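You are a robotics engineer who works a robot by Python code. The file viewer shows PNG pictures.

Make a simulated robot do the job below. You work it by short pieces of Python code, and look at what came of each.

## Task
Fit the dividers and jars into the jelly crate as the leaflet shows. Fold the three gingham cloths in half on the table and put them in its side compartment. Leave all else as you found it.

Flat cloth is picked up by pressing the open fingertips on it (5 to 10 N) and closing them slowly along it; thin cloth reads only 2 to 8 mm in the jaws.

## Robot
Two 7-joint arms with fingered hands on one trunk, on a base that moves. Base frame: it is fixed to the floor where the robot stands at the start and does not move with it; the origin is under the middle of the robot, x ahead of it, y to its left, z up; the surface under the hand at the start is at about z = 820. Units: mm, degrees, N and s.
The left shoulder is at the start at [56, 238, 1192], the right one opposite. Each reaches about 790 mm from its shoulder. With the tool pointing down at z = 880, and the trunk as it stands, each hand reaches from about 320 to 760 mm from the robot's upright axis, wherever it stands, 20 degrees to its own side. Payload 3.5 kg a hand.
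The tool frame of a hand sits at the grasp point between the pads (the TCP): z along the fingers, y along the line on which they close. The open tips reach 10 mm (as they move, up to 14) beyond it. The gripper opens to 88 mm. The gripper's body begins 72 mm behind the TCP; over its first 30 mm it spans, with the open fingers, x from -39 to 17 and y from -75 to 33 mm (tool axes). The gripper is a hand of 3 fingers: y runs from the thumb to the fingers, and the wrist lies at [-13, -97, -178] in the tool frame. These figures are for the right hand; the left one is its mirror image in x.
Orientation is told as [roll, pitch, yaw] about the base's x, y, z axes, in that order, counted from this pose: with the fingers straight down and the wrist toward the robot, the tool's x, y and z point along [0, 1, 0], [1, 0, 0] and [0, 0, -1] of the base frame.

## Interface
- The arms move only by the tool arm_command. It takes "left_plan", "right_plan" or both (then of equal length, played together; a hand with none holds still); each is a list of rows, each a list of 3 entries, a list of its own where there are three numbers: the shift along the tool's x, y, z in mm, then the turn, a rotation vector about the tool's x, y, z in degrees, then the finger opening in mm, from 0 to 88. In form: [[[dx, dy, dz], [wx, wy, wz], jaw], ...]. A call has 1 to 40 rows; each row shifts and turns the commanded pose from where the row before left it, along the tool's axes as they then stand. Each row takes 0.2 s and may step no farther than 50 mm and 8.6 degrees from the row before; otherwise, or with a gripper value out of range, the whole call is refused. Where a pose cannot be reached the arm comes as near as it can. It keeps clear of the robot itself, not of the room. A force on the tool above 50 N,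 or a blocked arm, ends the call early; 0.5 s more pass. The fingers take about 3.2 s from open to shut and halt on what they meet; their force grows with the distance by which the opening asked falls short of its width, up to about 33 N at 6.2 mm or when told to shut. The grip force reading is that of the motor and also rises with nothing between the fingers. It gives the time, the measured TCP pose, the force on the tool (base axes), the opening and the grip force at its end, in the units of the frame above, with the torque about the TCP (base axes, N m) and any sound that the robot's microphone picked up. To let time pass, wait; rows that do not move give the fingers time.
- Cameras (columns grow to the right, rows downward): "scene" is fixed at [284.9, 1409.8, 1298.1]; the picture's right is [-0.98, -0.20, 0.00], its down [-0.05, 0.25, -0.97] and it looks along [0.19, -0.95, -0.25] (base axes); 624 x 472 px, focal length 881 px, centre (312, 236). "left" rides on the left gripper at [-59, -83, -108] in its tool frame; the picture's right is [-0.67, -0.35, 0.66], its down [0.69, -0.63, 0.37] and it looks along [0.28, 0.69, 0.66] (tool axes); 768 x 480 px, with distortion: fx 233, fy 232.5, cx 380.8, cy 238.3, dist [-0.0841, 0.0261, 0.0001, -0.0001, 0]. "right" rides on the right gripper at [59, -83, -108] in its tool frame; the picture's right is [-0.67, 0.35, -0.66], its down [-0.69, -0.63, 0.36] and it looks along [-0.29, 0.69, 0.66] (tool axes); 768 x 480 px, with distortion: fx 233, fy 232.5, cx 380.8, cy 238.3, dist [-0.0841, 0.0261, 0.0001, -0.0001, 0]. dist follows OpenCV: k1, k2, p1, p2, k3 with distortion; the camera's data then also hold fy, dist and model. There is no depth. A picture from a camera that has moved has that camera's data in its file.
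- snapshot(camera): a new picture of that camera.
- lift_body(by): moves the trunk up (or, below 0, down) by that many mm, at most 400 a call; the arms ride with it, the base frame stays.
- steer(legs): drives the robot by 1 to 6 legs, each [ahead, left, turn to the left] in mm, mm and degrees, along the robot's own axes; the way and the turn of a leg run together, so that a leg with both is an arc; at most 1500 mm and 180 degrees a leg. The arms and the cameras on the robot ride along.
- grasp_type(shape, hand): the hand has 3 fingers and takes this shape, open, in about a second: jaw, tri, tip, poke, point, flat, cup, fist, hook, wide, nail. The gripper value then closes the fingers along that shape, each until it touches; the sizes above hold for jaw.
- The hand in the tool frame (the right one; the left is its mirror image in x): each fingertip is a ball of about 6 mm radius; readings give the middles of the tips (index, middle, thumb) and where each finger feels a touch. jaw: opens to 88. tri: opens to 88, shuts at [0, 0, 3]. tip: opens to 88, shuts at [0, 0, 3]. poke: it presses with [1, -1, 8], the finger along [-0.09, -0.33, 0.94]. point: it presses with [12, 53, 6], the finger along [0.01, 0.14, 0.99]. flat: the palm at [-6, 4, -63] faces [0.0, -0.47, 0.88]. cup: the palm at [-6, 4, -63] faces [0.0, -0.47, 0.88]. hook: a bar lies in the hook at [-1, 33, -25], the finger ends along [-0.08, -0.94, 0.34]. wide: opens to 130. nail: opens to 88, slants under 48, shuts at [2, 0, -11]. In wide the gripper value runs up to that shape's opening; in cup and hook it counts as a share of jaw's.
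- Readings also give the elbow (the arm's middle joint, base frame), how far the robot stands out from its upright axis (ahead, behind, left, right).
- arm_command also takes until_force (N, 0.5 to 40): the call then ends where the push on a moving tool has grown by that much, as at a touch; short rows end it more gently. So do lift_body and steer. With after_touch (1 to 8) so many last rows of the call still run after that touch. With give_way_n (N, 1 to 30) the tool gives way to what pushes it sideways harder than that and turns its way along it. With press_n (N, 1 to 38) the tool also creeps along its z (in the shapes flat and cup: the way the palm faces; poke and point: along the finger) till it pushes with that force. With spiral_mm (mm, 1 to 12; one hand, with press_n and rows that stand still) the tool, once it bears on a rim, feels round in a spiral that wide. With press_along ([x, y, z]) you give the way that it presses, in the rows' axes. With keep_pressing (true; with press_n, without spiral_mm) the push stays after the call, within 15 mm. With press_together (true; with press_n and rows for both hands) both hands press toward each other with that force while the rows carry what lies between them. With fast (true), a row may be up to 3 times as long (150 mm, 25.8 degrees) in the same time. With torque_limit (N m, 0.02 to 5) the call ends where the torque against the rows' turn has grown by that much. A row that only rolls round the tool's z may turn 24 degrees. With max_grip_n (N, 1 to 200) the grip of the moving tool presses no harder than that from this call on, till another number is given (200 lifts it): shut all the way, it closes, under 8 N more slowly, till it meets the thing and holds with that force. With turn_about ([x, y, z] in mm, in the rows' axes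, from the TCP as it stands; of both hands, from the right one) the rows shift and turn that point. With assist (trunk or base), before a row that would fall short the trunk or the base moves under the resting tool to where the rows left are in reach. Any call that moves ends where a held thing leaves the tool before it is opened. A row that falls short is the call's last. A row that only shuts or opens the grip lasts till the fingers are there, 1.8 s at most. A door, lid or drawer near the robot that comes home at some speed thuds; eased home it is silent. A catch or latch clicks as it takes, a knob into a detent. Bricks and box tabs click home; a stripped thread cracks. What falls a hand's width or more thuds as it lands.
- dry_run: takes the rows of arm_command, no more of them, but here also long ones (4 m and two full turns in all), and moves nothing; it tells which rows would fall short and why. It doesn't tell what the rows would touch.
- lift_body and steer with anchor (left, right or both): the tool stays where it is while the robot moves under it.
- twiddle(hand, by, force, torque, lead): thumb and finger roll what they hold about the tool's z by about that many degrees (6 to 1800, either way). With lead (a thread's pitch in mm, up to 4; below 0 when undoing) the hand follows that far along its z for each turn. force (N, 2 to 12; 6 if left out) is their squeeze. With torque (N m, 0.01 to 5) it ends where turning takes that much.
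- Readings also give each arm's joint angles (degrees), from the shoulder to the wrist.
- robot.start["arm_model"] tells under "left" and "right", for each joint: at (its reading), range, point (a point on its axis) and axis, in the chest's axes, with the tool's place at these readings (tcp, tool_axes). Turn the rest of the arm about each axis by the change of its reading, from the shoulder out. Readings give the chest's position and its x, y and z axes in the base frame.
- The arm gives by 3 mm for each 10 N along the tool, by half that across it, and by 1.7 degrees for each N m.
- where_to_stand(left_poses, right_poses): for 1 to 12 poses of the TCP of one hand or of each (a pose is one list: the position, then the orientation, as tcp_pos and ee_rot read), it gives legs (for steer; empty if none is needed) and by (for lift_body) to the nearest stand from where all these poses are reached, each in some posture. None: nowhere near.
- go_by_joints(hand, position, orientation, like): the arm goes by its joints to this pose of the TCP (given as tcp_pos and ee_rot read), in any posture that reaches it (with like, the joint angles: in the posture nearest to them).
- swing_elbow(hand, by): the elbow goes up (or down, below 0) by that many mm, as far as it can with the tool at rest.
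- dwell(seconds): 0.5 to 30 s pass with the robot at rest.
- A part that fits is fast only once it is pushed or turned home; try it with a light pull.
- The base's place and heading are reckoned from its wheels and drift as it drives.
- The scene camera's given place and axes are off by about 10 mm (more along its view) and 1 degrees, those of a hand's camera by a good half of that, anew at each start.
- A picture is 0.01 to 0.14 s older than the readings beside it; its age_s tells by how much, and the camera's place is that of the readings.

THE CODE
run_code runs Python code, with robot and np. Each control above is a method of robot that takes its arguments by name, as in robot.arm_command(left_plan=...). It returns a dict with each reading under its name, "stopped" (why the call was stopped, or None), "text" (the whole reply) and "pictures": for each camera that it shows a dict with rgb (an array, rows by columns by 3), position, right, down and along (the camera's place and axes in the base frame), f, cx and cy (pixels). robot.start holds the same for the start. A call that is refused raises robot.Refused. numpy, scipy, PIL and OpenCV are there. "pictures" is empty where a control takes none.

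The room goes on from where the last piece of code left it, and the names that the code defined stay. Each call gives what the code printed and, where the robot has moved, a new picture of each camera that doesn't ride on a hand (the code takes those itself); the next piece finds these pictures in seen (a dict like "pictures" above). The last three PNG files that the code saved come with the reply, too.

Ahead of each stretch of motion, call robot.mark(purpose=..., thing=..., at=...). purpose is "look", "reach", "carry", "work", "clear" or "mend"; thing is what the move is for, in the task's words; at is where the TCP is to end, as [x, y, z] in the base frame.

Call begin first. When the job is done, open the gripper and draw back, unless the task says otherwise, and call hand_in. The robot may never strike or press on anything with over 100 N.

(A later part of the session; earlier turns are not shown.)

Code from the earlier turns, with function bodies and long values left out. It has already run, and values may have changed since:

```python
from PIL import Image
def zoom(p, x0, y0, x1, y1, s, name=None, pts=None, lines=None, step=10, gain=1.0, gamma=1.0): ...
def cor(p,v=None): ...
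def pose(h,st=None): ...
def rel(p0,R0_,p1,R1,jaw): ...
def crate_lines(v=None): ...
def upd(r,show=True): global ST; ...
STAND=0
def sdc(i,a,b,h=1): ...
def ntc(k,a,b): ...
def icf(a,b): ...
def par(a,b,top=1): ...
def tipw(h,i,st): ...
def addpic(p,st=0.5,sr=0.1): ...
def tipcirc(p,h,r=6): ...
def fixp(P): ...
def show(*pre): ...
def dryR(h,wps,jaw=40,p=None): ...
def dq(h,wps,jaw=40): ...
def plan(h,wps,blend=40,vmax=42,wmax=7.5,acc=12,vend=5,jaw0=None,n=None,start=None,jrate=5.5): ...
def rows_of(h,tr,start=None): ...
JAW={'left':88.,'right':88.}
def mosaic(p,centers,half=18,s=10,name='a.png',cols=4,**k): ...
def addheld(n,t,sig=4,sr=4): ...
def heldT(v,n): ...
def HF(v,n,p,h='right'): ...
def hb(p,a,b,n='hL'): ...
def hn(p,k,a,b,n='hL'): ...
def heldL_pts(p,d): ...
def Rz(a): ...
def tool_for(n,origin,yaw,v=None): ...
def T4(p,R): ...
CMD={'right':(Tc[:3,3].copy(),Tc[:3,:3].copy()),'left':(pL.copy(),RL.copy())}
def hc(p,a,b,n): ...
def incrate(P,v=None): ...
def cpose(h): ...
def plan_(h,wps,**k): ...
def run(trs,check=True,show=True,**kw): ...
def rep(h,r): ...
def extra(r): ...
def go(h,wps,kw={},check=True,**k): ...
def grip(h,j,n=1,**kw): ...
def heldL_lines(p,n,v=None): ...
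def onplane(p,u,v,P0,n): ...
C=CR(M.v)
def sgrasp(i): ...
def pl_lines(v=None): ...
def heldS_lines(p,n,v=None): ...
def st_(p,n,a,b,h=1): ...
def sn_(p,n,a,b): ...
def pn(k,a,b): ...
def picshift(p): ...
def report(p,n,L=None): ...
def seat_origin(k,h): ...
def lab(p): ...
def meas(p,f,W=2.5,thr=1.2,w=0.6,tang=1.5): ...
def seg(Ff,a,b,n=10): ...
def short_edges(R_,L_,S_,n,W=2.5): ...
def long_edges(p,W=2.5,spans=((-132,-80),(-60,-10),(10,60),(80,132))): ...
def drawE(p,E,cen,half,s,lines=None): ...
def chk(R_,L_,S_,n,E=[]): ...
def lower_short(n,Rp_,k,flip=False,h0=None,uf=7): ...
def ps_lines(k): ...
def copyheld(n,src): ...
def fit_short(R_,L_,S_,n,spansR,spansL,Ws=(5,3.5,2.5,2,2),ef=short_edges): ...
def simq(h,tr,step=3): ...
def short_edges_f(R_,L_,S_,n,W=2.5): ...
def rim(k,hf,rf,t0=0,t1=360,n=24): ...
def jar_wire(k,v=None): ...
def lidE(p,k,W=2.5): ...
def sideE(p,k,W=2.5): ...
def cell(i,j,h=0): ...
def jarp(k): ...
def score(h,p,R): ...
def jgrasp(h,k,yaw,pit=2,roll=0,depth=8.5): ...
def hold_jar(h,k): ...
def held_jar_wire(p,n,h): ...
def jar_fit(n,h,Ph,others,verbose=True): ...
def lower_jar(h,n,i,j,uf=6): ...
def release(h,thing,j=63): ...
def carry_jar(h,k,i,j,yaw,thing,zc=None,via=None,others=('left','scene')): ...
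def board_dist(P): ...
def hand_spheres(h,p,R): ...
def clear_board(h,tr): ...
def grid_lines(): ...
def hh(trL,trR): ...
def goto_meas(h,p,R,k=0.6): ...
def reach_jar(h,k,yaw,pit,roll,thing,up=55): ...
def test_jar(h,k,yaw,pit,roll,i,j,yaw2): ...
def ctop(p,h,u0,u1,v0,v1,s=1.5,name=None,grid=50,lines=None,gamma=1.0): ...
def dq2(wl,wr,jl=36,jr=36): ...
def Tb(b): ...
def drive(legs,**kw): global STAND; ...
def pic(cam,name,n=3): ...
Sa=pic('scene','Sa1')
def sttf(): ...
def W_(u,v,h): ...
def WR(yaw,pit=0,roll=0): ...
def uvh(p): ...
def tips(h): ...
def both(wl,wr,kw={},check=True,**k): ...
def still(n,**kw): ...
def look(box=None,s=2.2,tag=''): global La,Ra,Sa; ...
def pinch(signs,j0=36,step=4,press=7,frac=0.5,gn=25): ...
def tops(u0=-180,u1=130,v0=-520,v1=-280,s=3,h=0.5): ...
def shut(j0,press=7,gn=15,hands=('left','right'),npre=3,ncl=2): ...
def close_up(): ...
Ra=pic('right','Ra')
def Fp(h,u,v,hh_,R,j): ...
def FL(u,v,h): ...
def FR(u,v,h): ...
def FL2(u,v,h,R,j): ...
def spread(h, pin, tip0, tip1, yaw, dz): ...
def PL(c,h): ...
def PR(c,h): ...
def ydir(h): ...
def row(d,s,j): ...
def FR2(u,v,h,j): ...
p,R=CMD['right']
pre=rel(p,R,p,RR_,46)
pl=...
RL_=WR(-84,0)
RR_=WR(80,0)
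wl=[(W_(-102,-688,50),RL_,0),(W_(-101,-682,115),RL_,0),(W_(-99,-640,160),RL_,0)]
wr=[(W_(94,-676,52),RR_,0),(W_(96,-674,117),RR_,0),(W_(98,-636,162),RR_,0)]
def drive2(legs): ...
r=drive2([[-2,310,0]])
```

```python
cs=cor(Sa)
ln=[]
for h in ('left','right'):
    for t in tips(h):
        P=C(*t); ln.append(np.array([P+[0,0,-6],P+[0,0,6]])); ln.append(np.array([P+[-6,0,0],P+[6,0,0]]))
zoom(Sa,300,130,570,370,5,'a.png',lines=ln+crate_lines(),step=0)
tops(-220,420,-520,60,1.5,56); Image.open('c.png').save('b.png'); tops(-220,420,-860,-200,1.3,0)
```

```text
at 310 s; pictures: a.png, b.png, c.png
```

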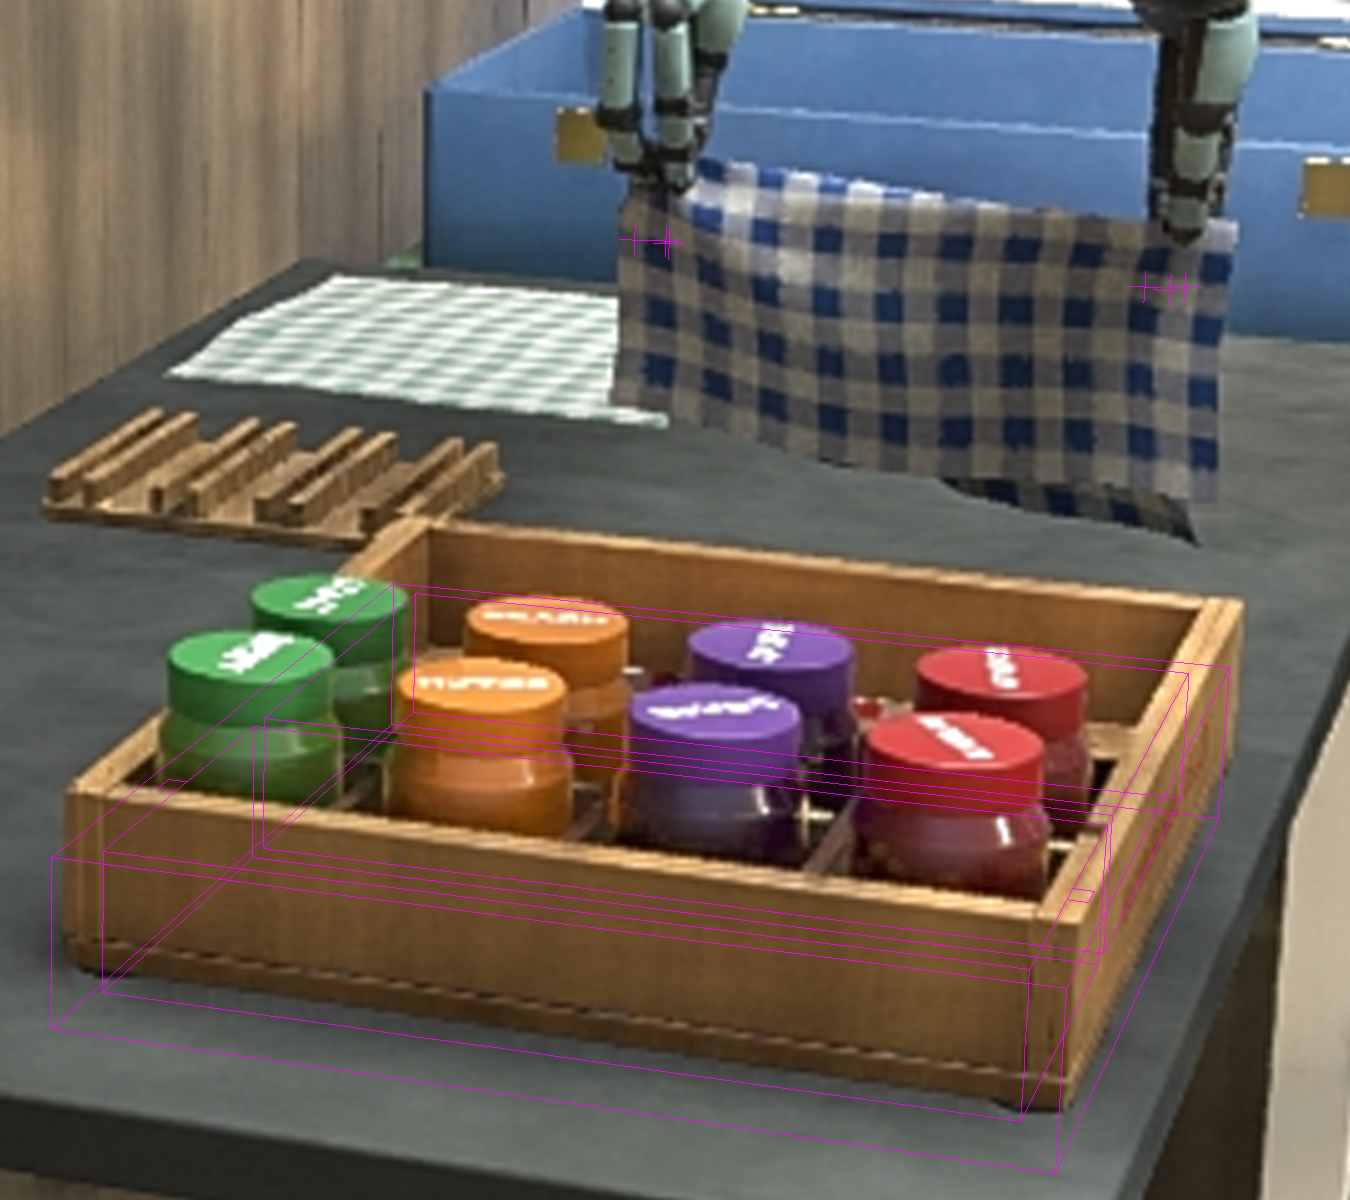

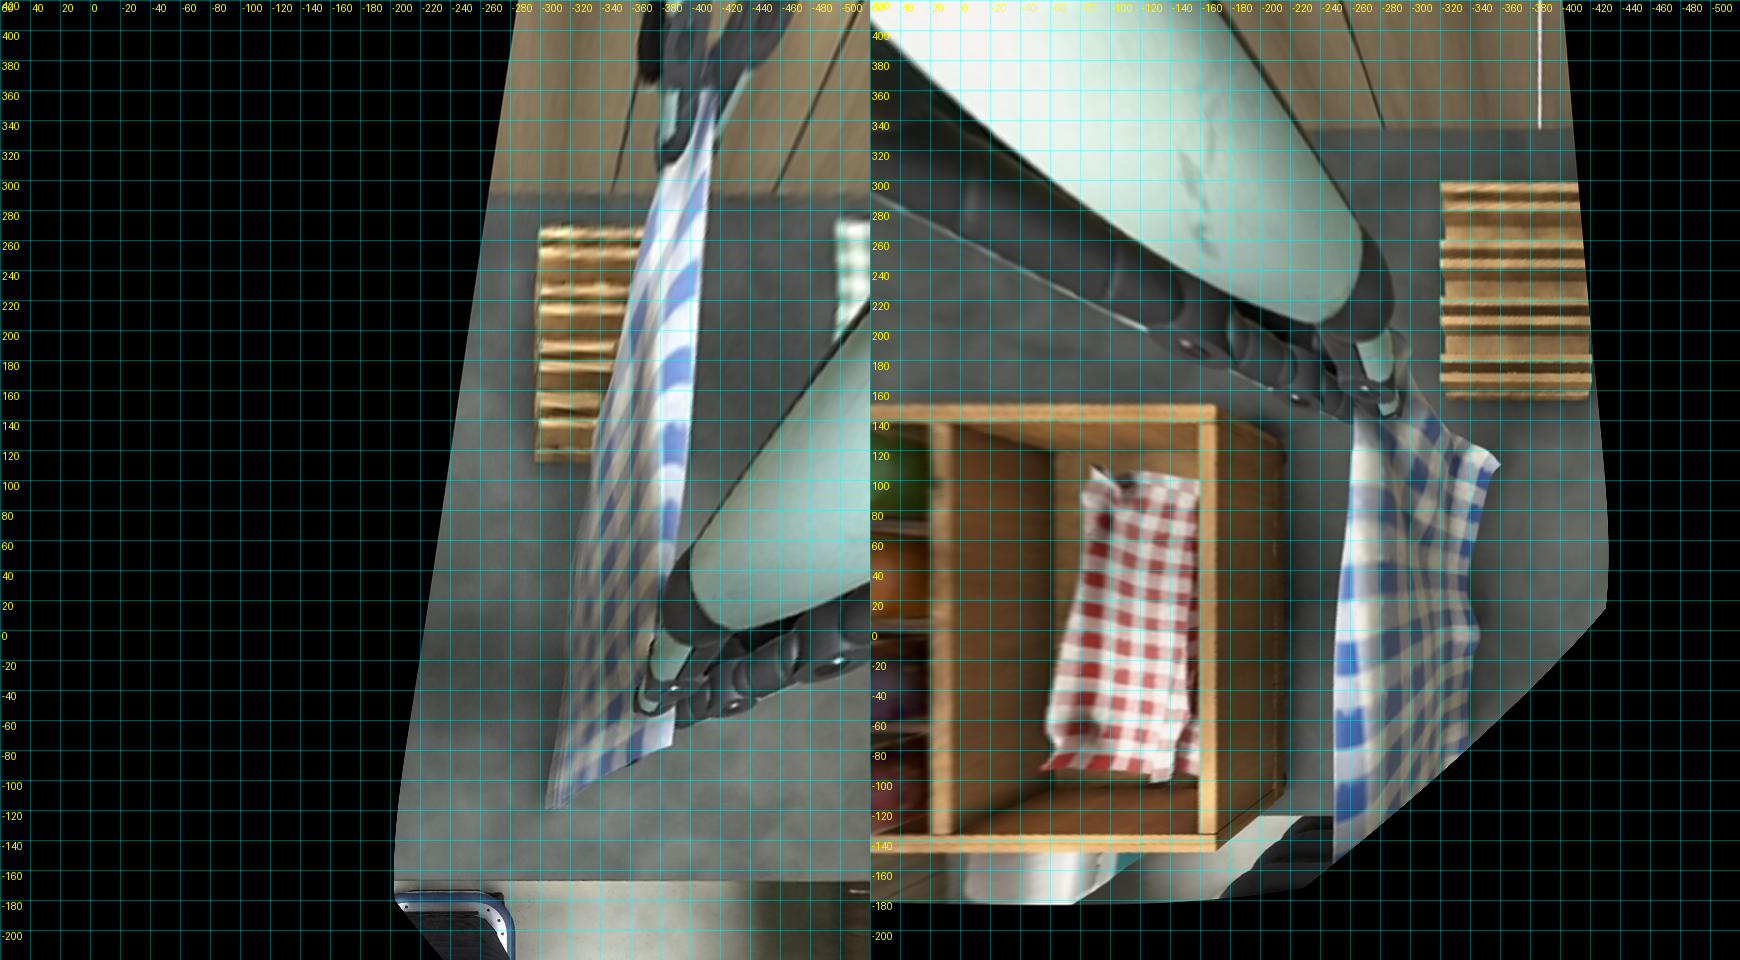

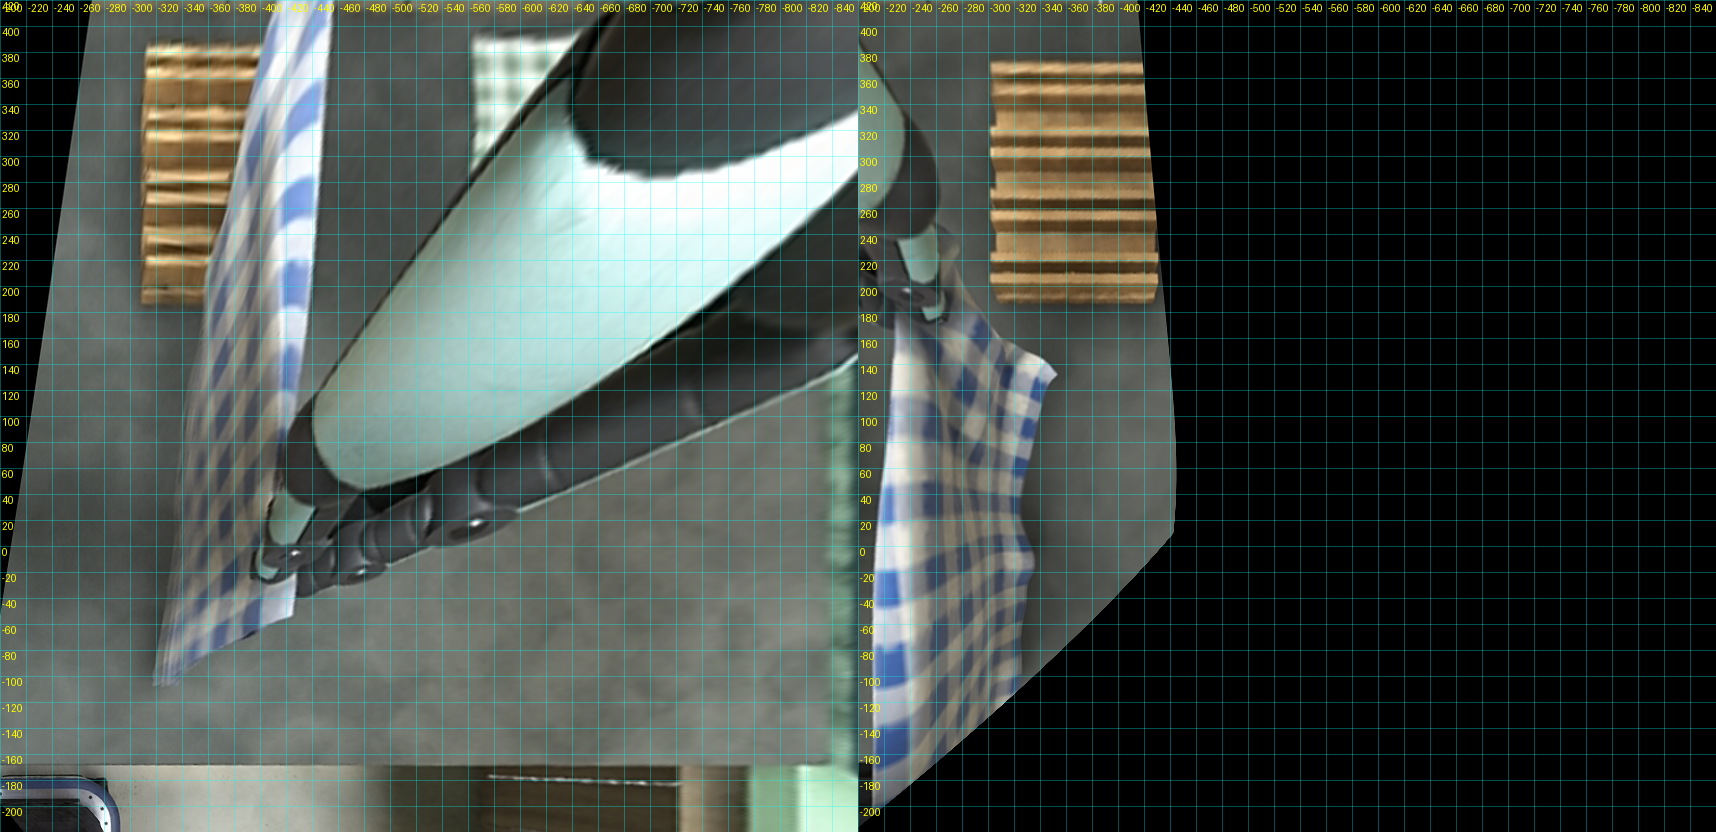

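```python
RL_=WR(-82,0); RR_=WR(76,0)
path=[(-207,152),(-125,122),(-66,82),(-48,54),(-45,29)]
wl=[(W_(-99,v-2,h),RL_,0) for v,h in path]; wr=[(W_(97,v-3,h+2),RR_,0) for v,h in path]
tl=plan_('left',wl,blend=25,vmax=24,acc=4); tr_=plan_('right',wr,blend=25,vmax=24,acc=4,n=len(tl))
print(len(tl),hh(tl,tr_))
robot.mark(purpose='carry',thing='folded blue gingham cloth',at=wl[-1][0].round().tolist())
r=run({'left':tl,'right':tr_}); print(uvh(pose('left')[0]),uvh(pose('right')[0]))
look(); tops(-160,160,-200,40,3,16)
```

```text
18 73.0166806736448
t 314.5 stopped: None 18 rows
  left [255.2, 30.6, 848.7] [0.2, -0.1, -92.3] F [0.9, 0.1, 3.4] M [0.05, -0.17, 0.09] gap 0.0 gf 19.7 q [ 72.  69. -98. 123.  84. -27.  -7.] elb [223.0, 366.0, 1180.0]
    err [ 1.8  2.7 -1.5] [-0.1 -0.2 -0.1]
  right [446.9, -3.7, 850.7] [0.1, -0.1, 65.7] F [0.1, 1.7, 1.3] M [-0.39, 0.22, 0.22] gap 0.0 gf 20.1 q [ 77.   4. -71.  42. 106. -52. -20.] elb [191.0, -265.0, 1099.0]
    err [ 0.8  4.2 -1.5] [ 0.1  0.1 -0.1]
[-97.7 -43.9  27.6] [ 97.  -43.6  29.6]
at 314 s; pictures: scene, a.png, b.png, c.png
```

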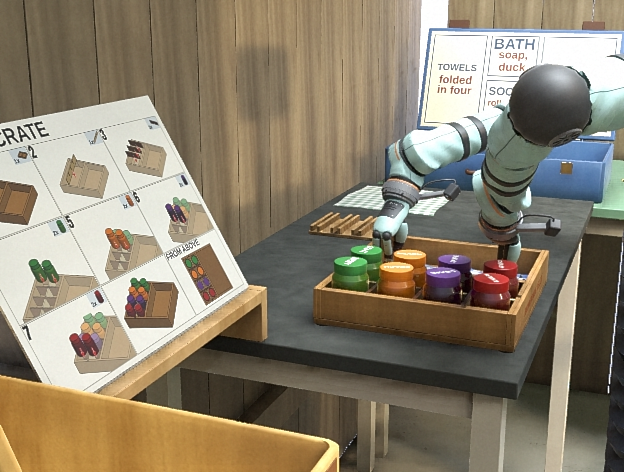

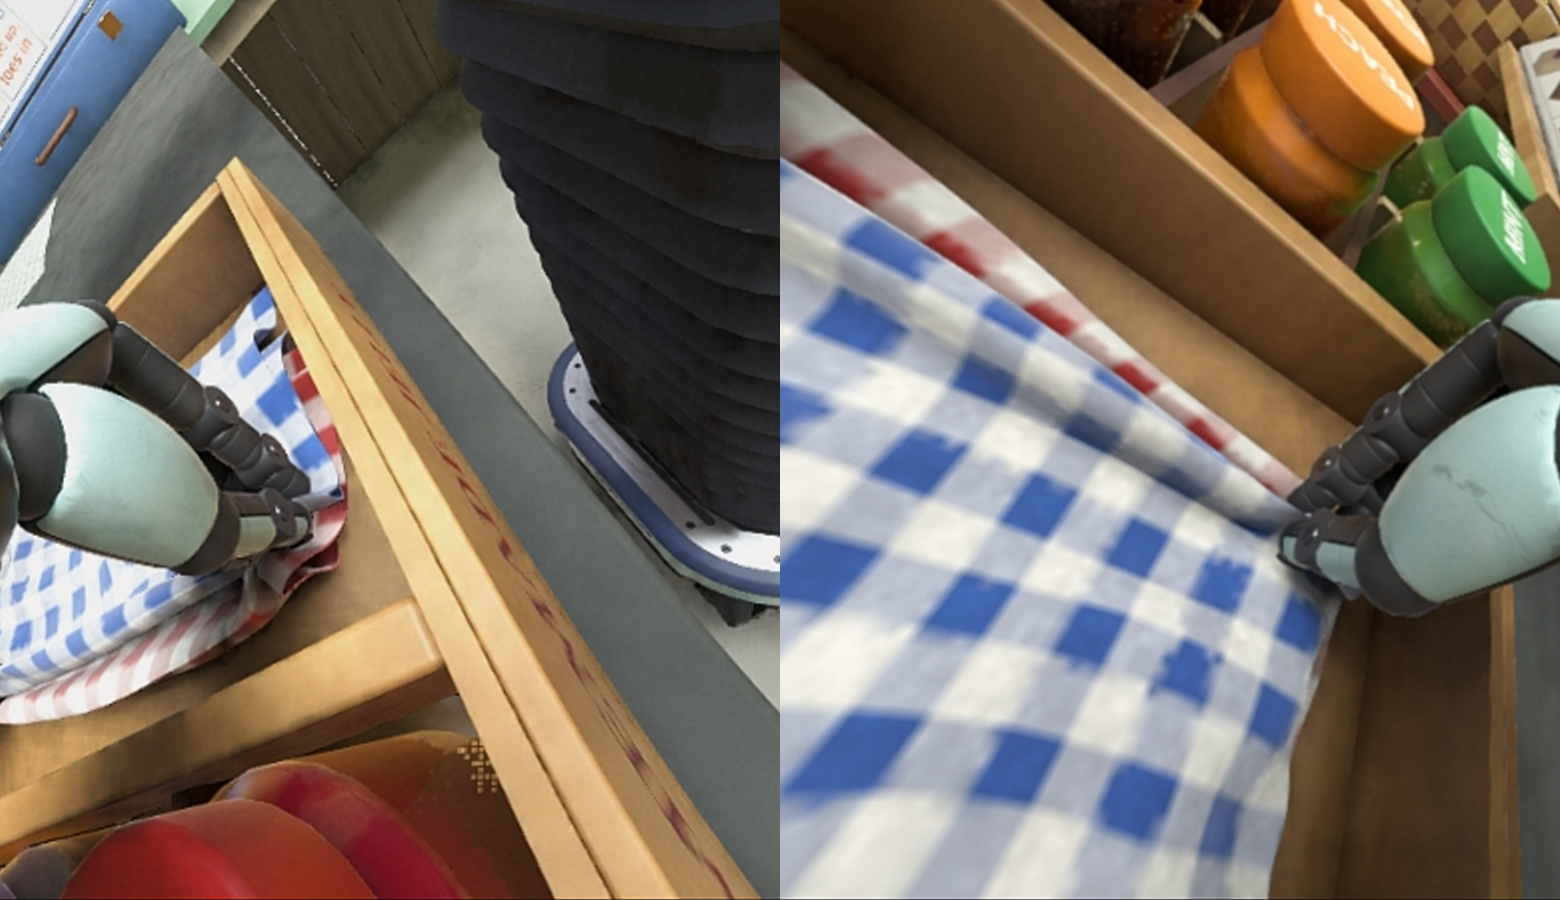

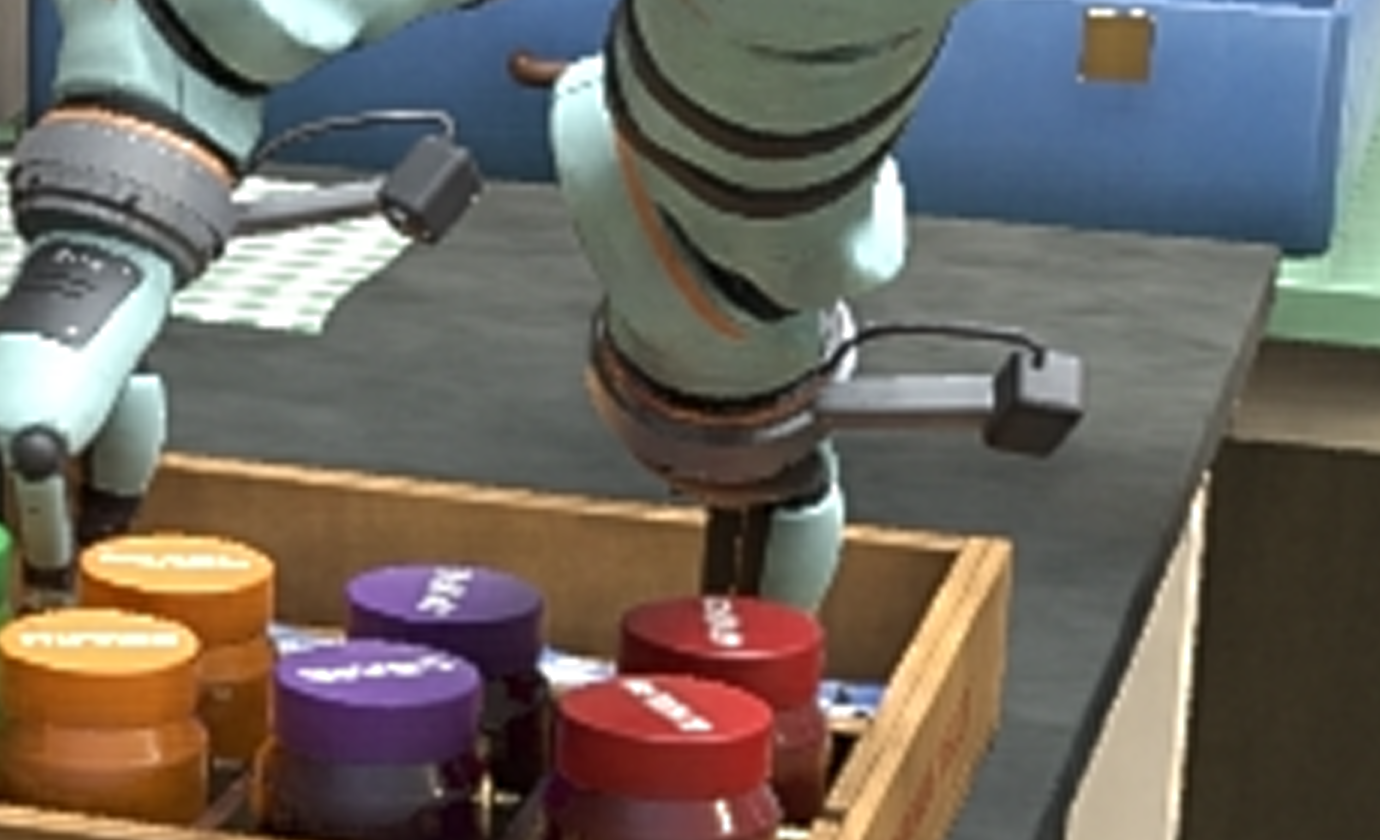

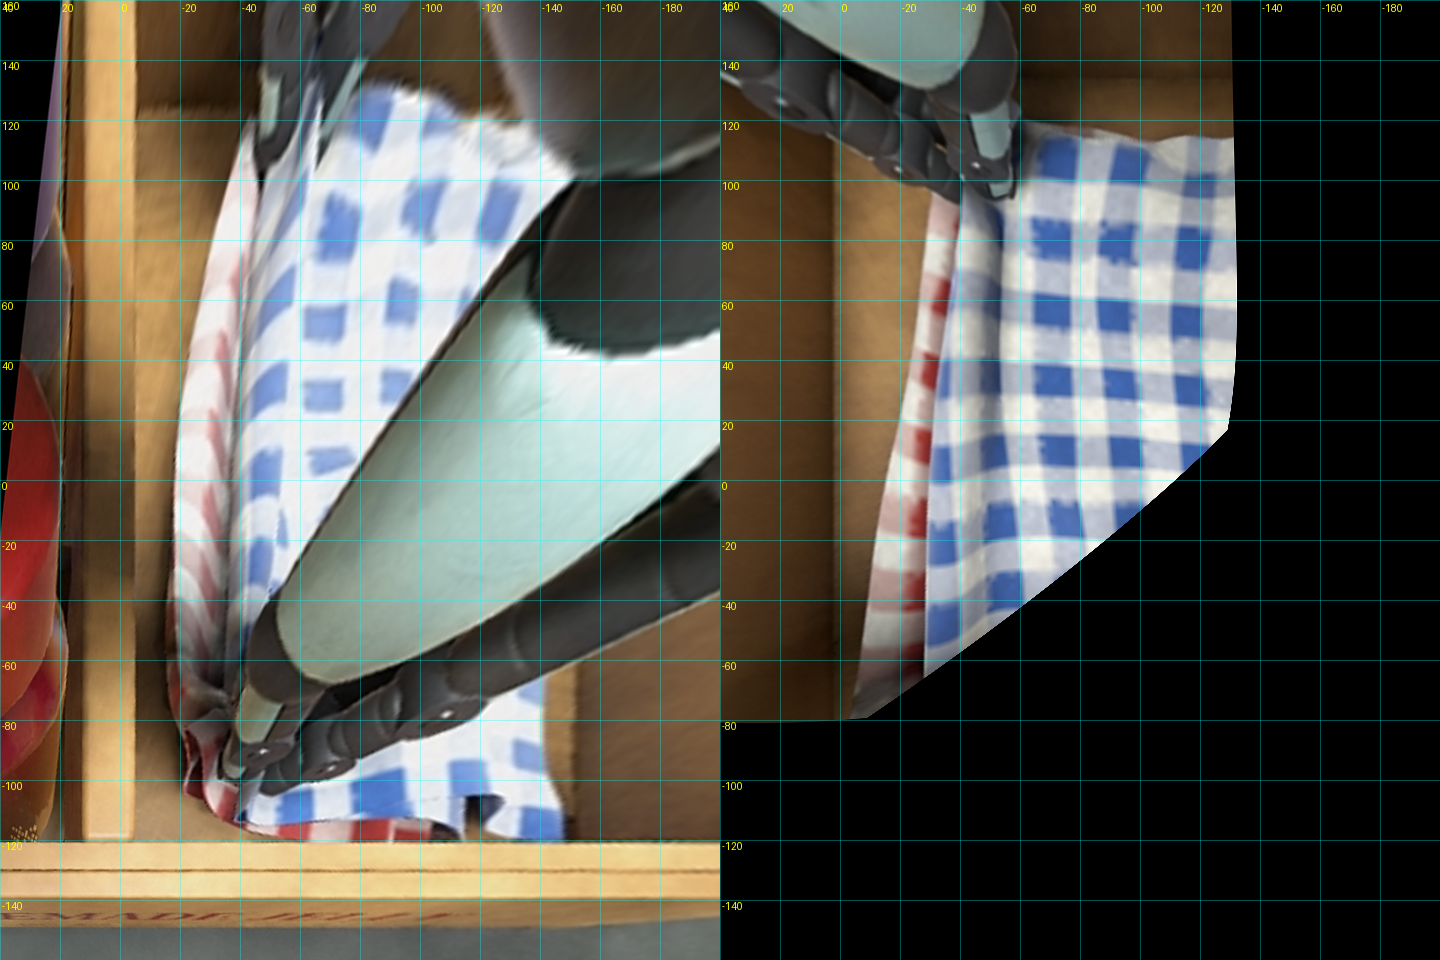

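```python
seq=[(-47,29,20),(-47,29,20),(-47,30,20),(-47,32,20),(-47,37,20),(-47.5,46,20),(-49,60,20),(-53,77,22),(-61,94,27),(-73,107,32),(-87,114,36),(-97,117,36)]
tl=[(W_(-99,v,h),RL_,j) for v,h,j in seq]; tr_=[(W_(97,v-1,h+2),RR_,j) for v,h,j in seq]
robot.mark(purpose='clear',thing='folded blue gingham cloth',at=tl[-1][0].round().tolist())
r=run({'left':tl,'right':tr_}); print(uvh(pose('left')[0]),uvh(pose('right')[0]))
look(); tops(-160,160,-200,40,3,18)
```

```text
t 318.7 stopped: None 12 rows
  left [245.4, -19.0, 936.7] [0.1, -0.1, -92.2] F [1.2, -0.3, 1.2] M [0.1, 0.17, -0.21] gap 35.1 gf 0.0 q [ 85.  67. -94. 131.  88. -36.  10.] elb [241.0, 342.0, 1229.0]
    err [ 0.9  2.3 -1.5] [-0.1 -0.1  0. ]
  right [437.6, -55.6, 938.6] [0.1, -0.1, 65.7] F [2.5, 0.3, 1.4] M [-0.12, 0.37, 0.18] gap 35.5 gf 0.0 q [ 83.  22. -72.  66. 108. -58.  -6.] elb [200.0, -348.0, 1149.0]
    err [ 0.4  1.5 -1.6] [ 0.1  0.1 -0.1]
[-98.6 -94.5 115.6] [ 97.1 -96.3 117.5]
at 319 s; pictures: scene, a.png, b.png, c.png
```

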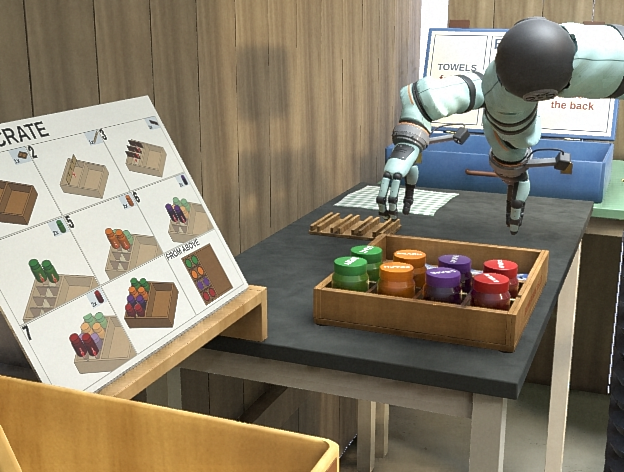

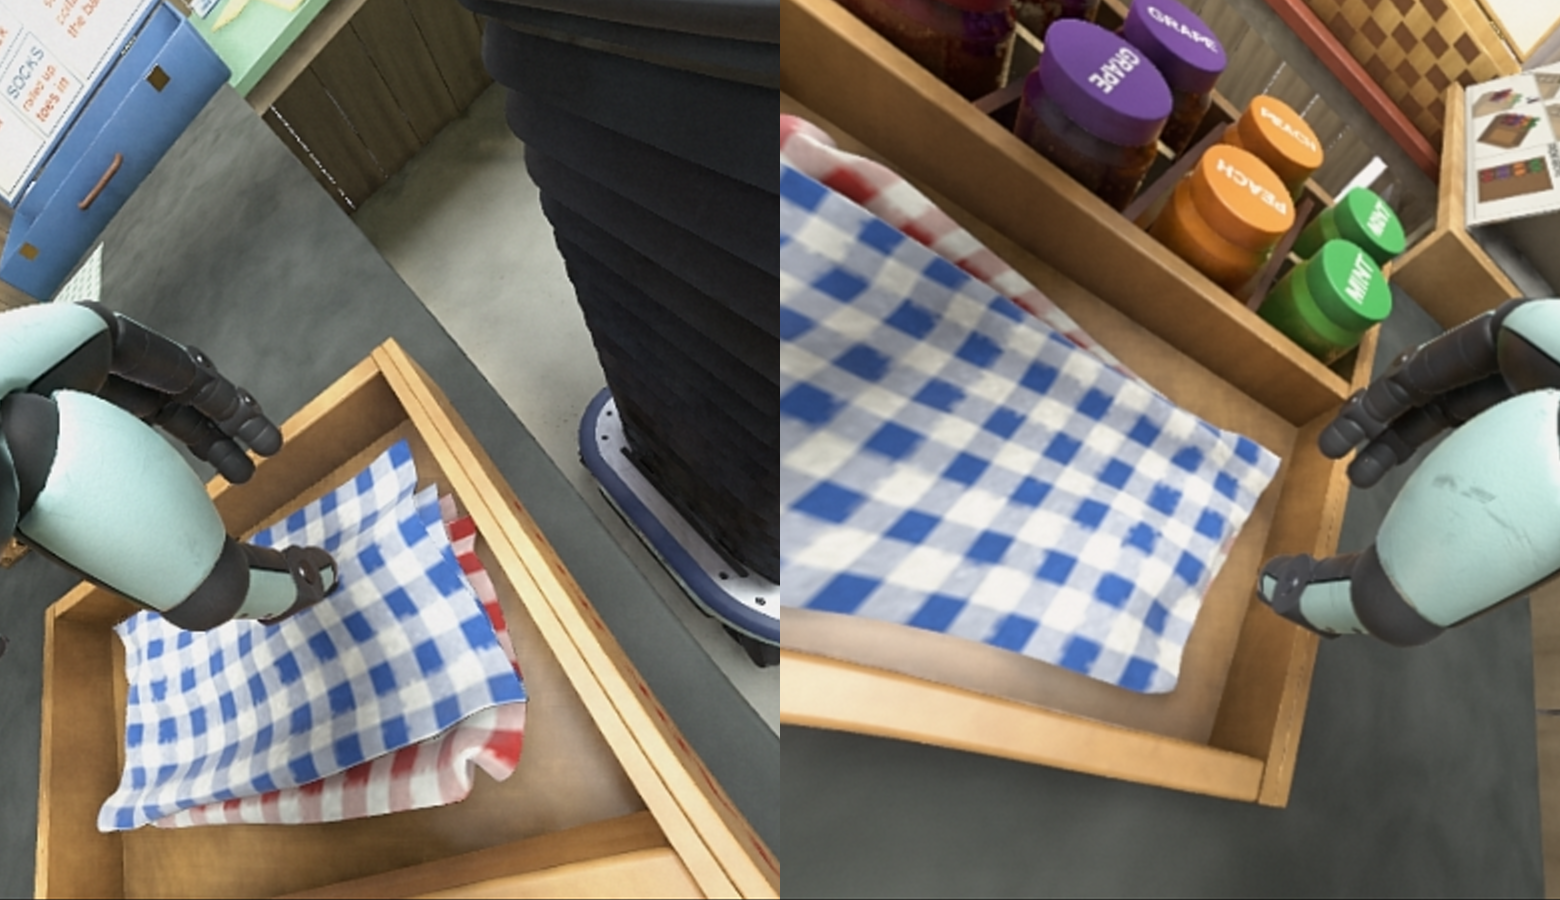

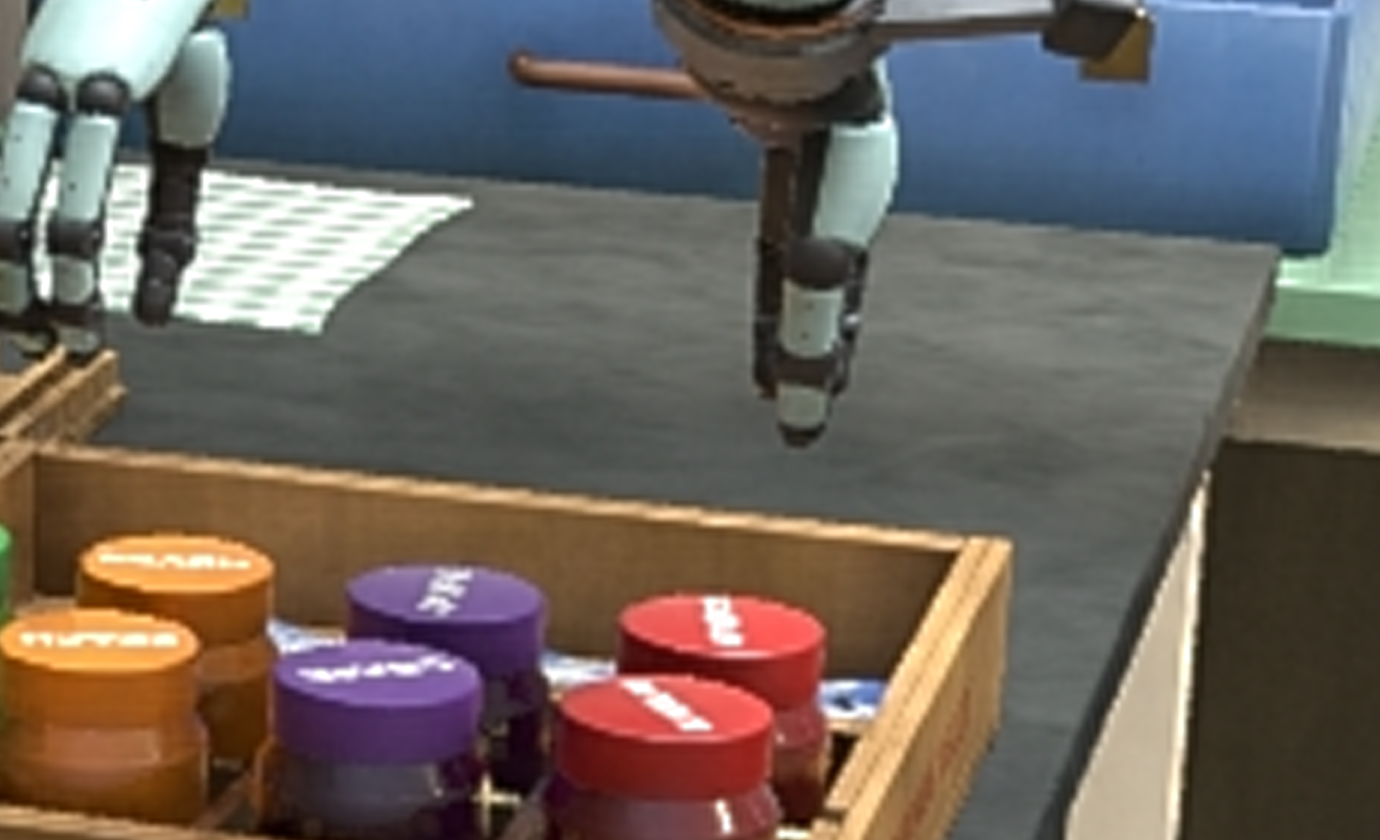

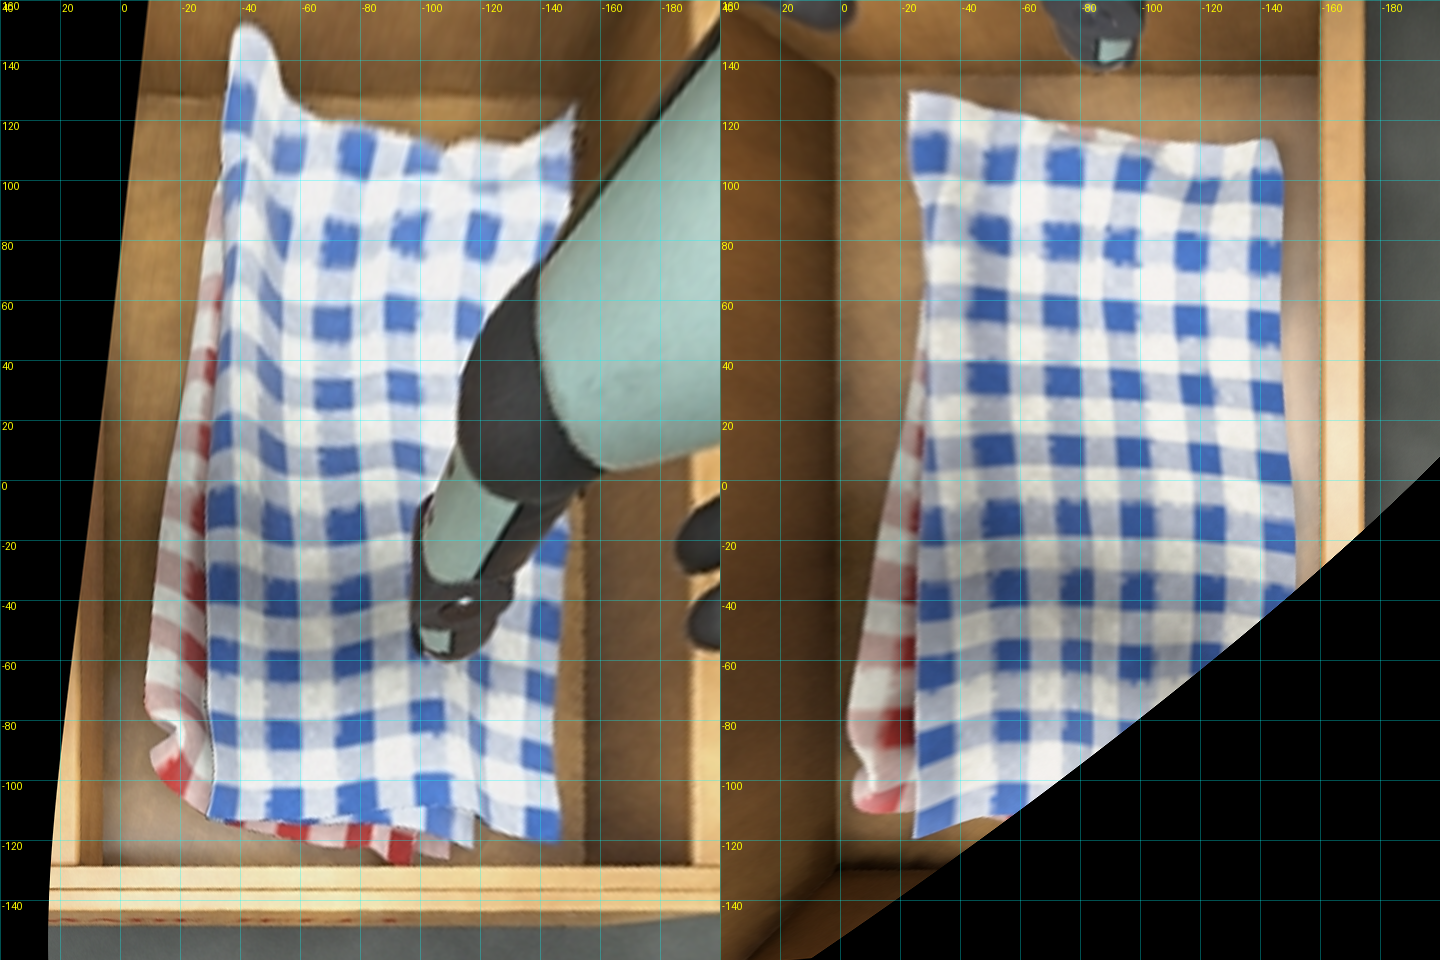

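```python
robot.mark(purpose='reach',thing='green gingham cloth',at=W_(97,-406,118).round().tolist())
r=drive2([[0,-310,0]])
look(); tops(-200,420,-860,-280,1.5,0.5)
RRd=WR(80,0)
for yw,u in [(80,172),(70,172),(60,172)]:
    R=WR(yw,0)
    print(yw,dq('right',[(W_(u,-660,60),R),(W_(u,-672,10),R),(W_(30,-657,10),R),(W_(-100,-642,10),R),(W_(-90,-630,45),R),(W_(90,-555,40),WR(77,0))]))
```

```text
t 321.2 None base [-162.2, -349.1, -10.4] [-441.1 -491.7] [580.0, 260.0, 520.0, 320.0]
  right [383.4, -361.1, 938.7] [0.1, -0.1, 65.3] F [1.6, 1.5, 0.9] M [-0.19, 0.18, 0.03] gap 35.5 gf 0.0 q [ 83.  22. -72.  66. 108. -58.  -6.] elb [144.0, -651.0, 1149.0]
   cmd-meas [-0.3 -1.   1.5] [-0.1 -0.1  0.1]
  left [191.4, -323.3, 937.3] [0.1, -0.2, -92.7] F [-0.4, 1.5, 1.6] M [-0.24, 0.06, 0.05] gap 35.1 gf 0.0 q [ 85.  67. -94. 131.  88. -36.  10.] elb [190.0, 39.0, 1229.0]
   cmd-meas [-0.8 -1.7  0.9] [0.2 0.1 0.1]
[ -97.7 -403.5  116.2] [  98.  -406.6  117.6] 4
80 every row is in reach
70 every row is in reach
60 every row is in reach
at 321 s; pictures: scene, a.png, b.png, c.png
```

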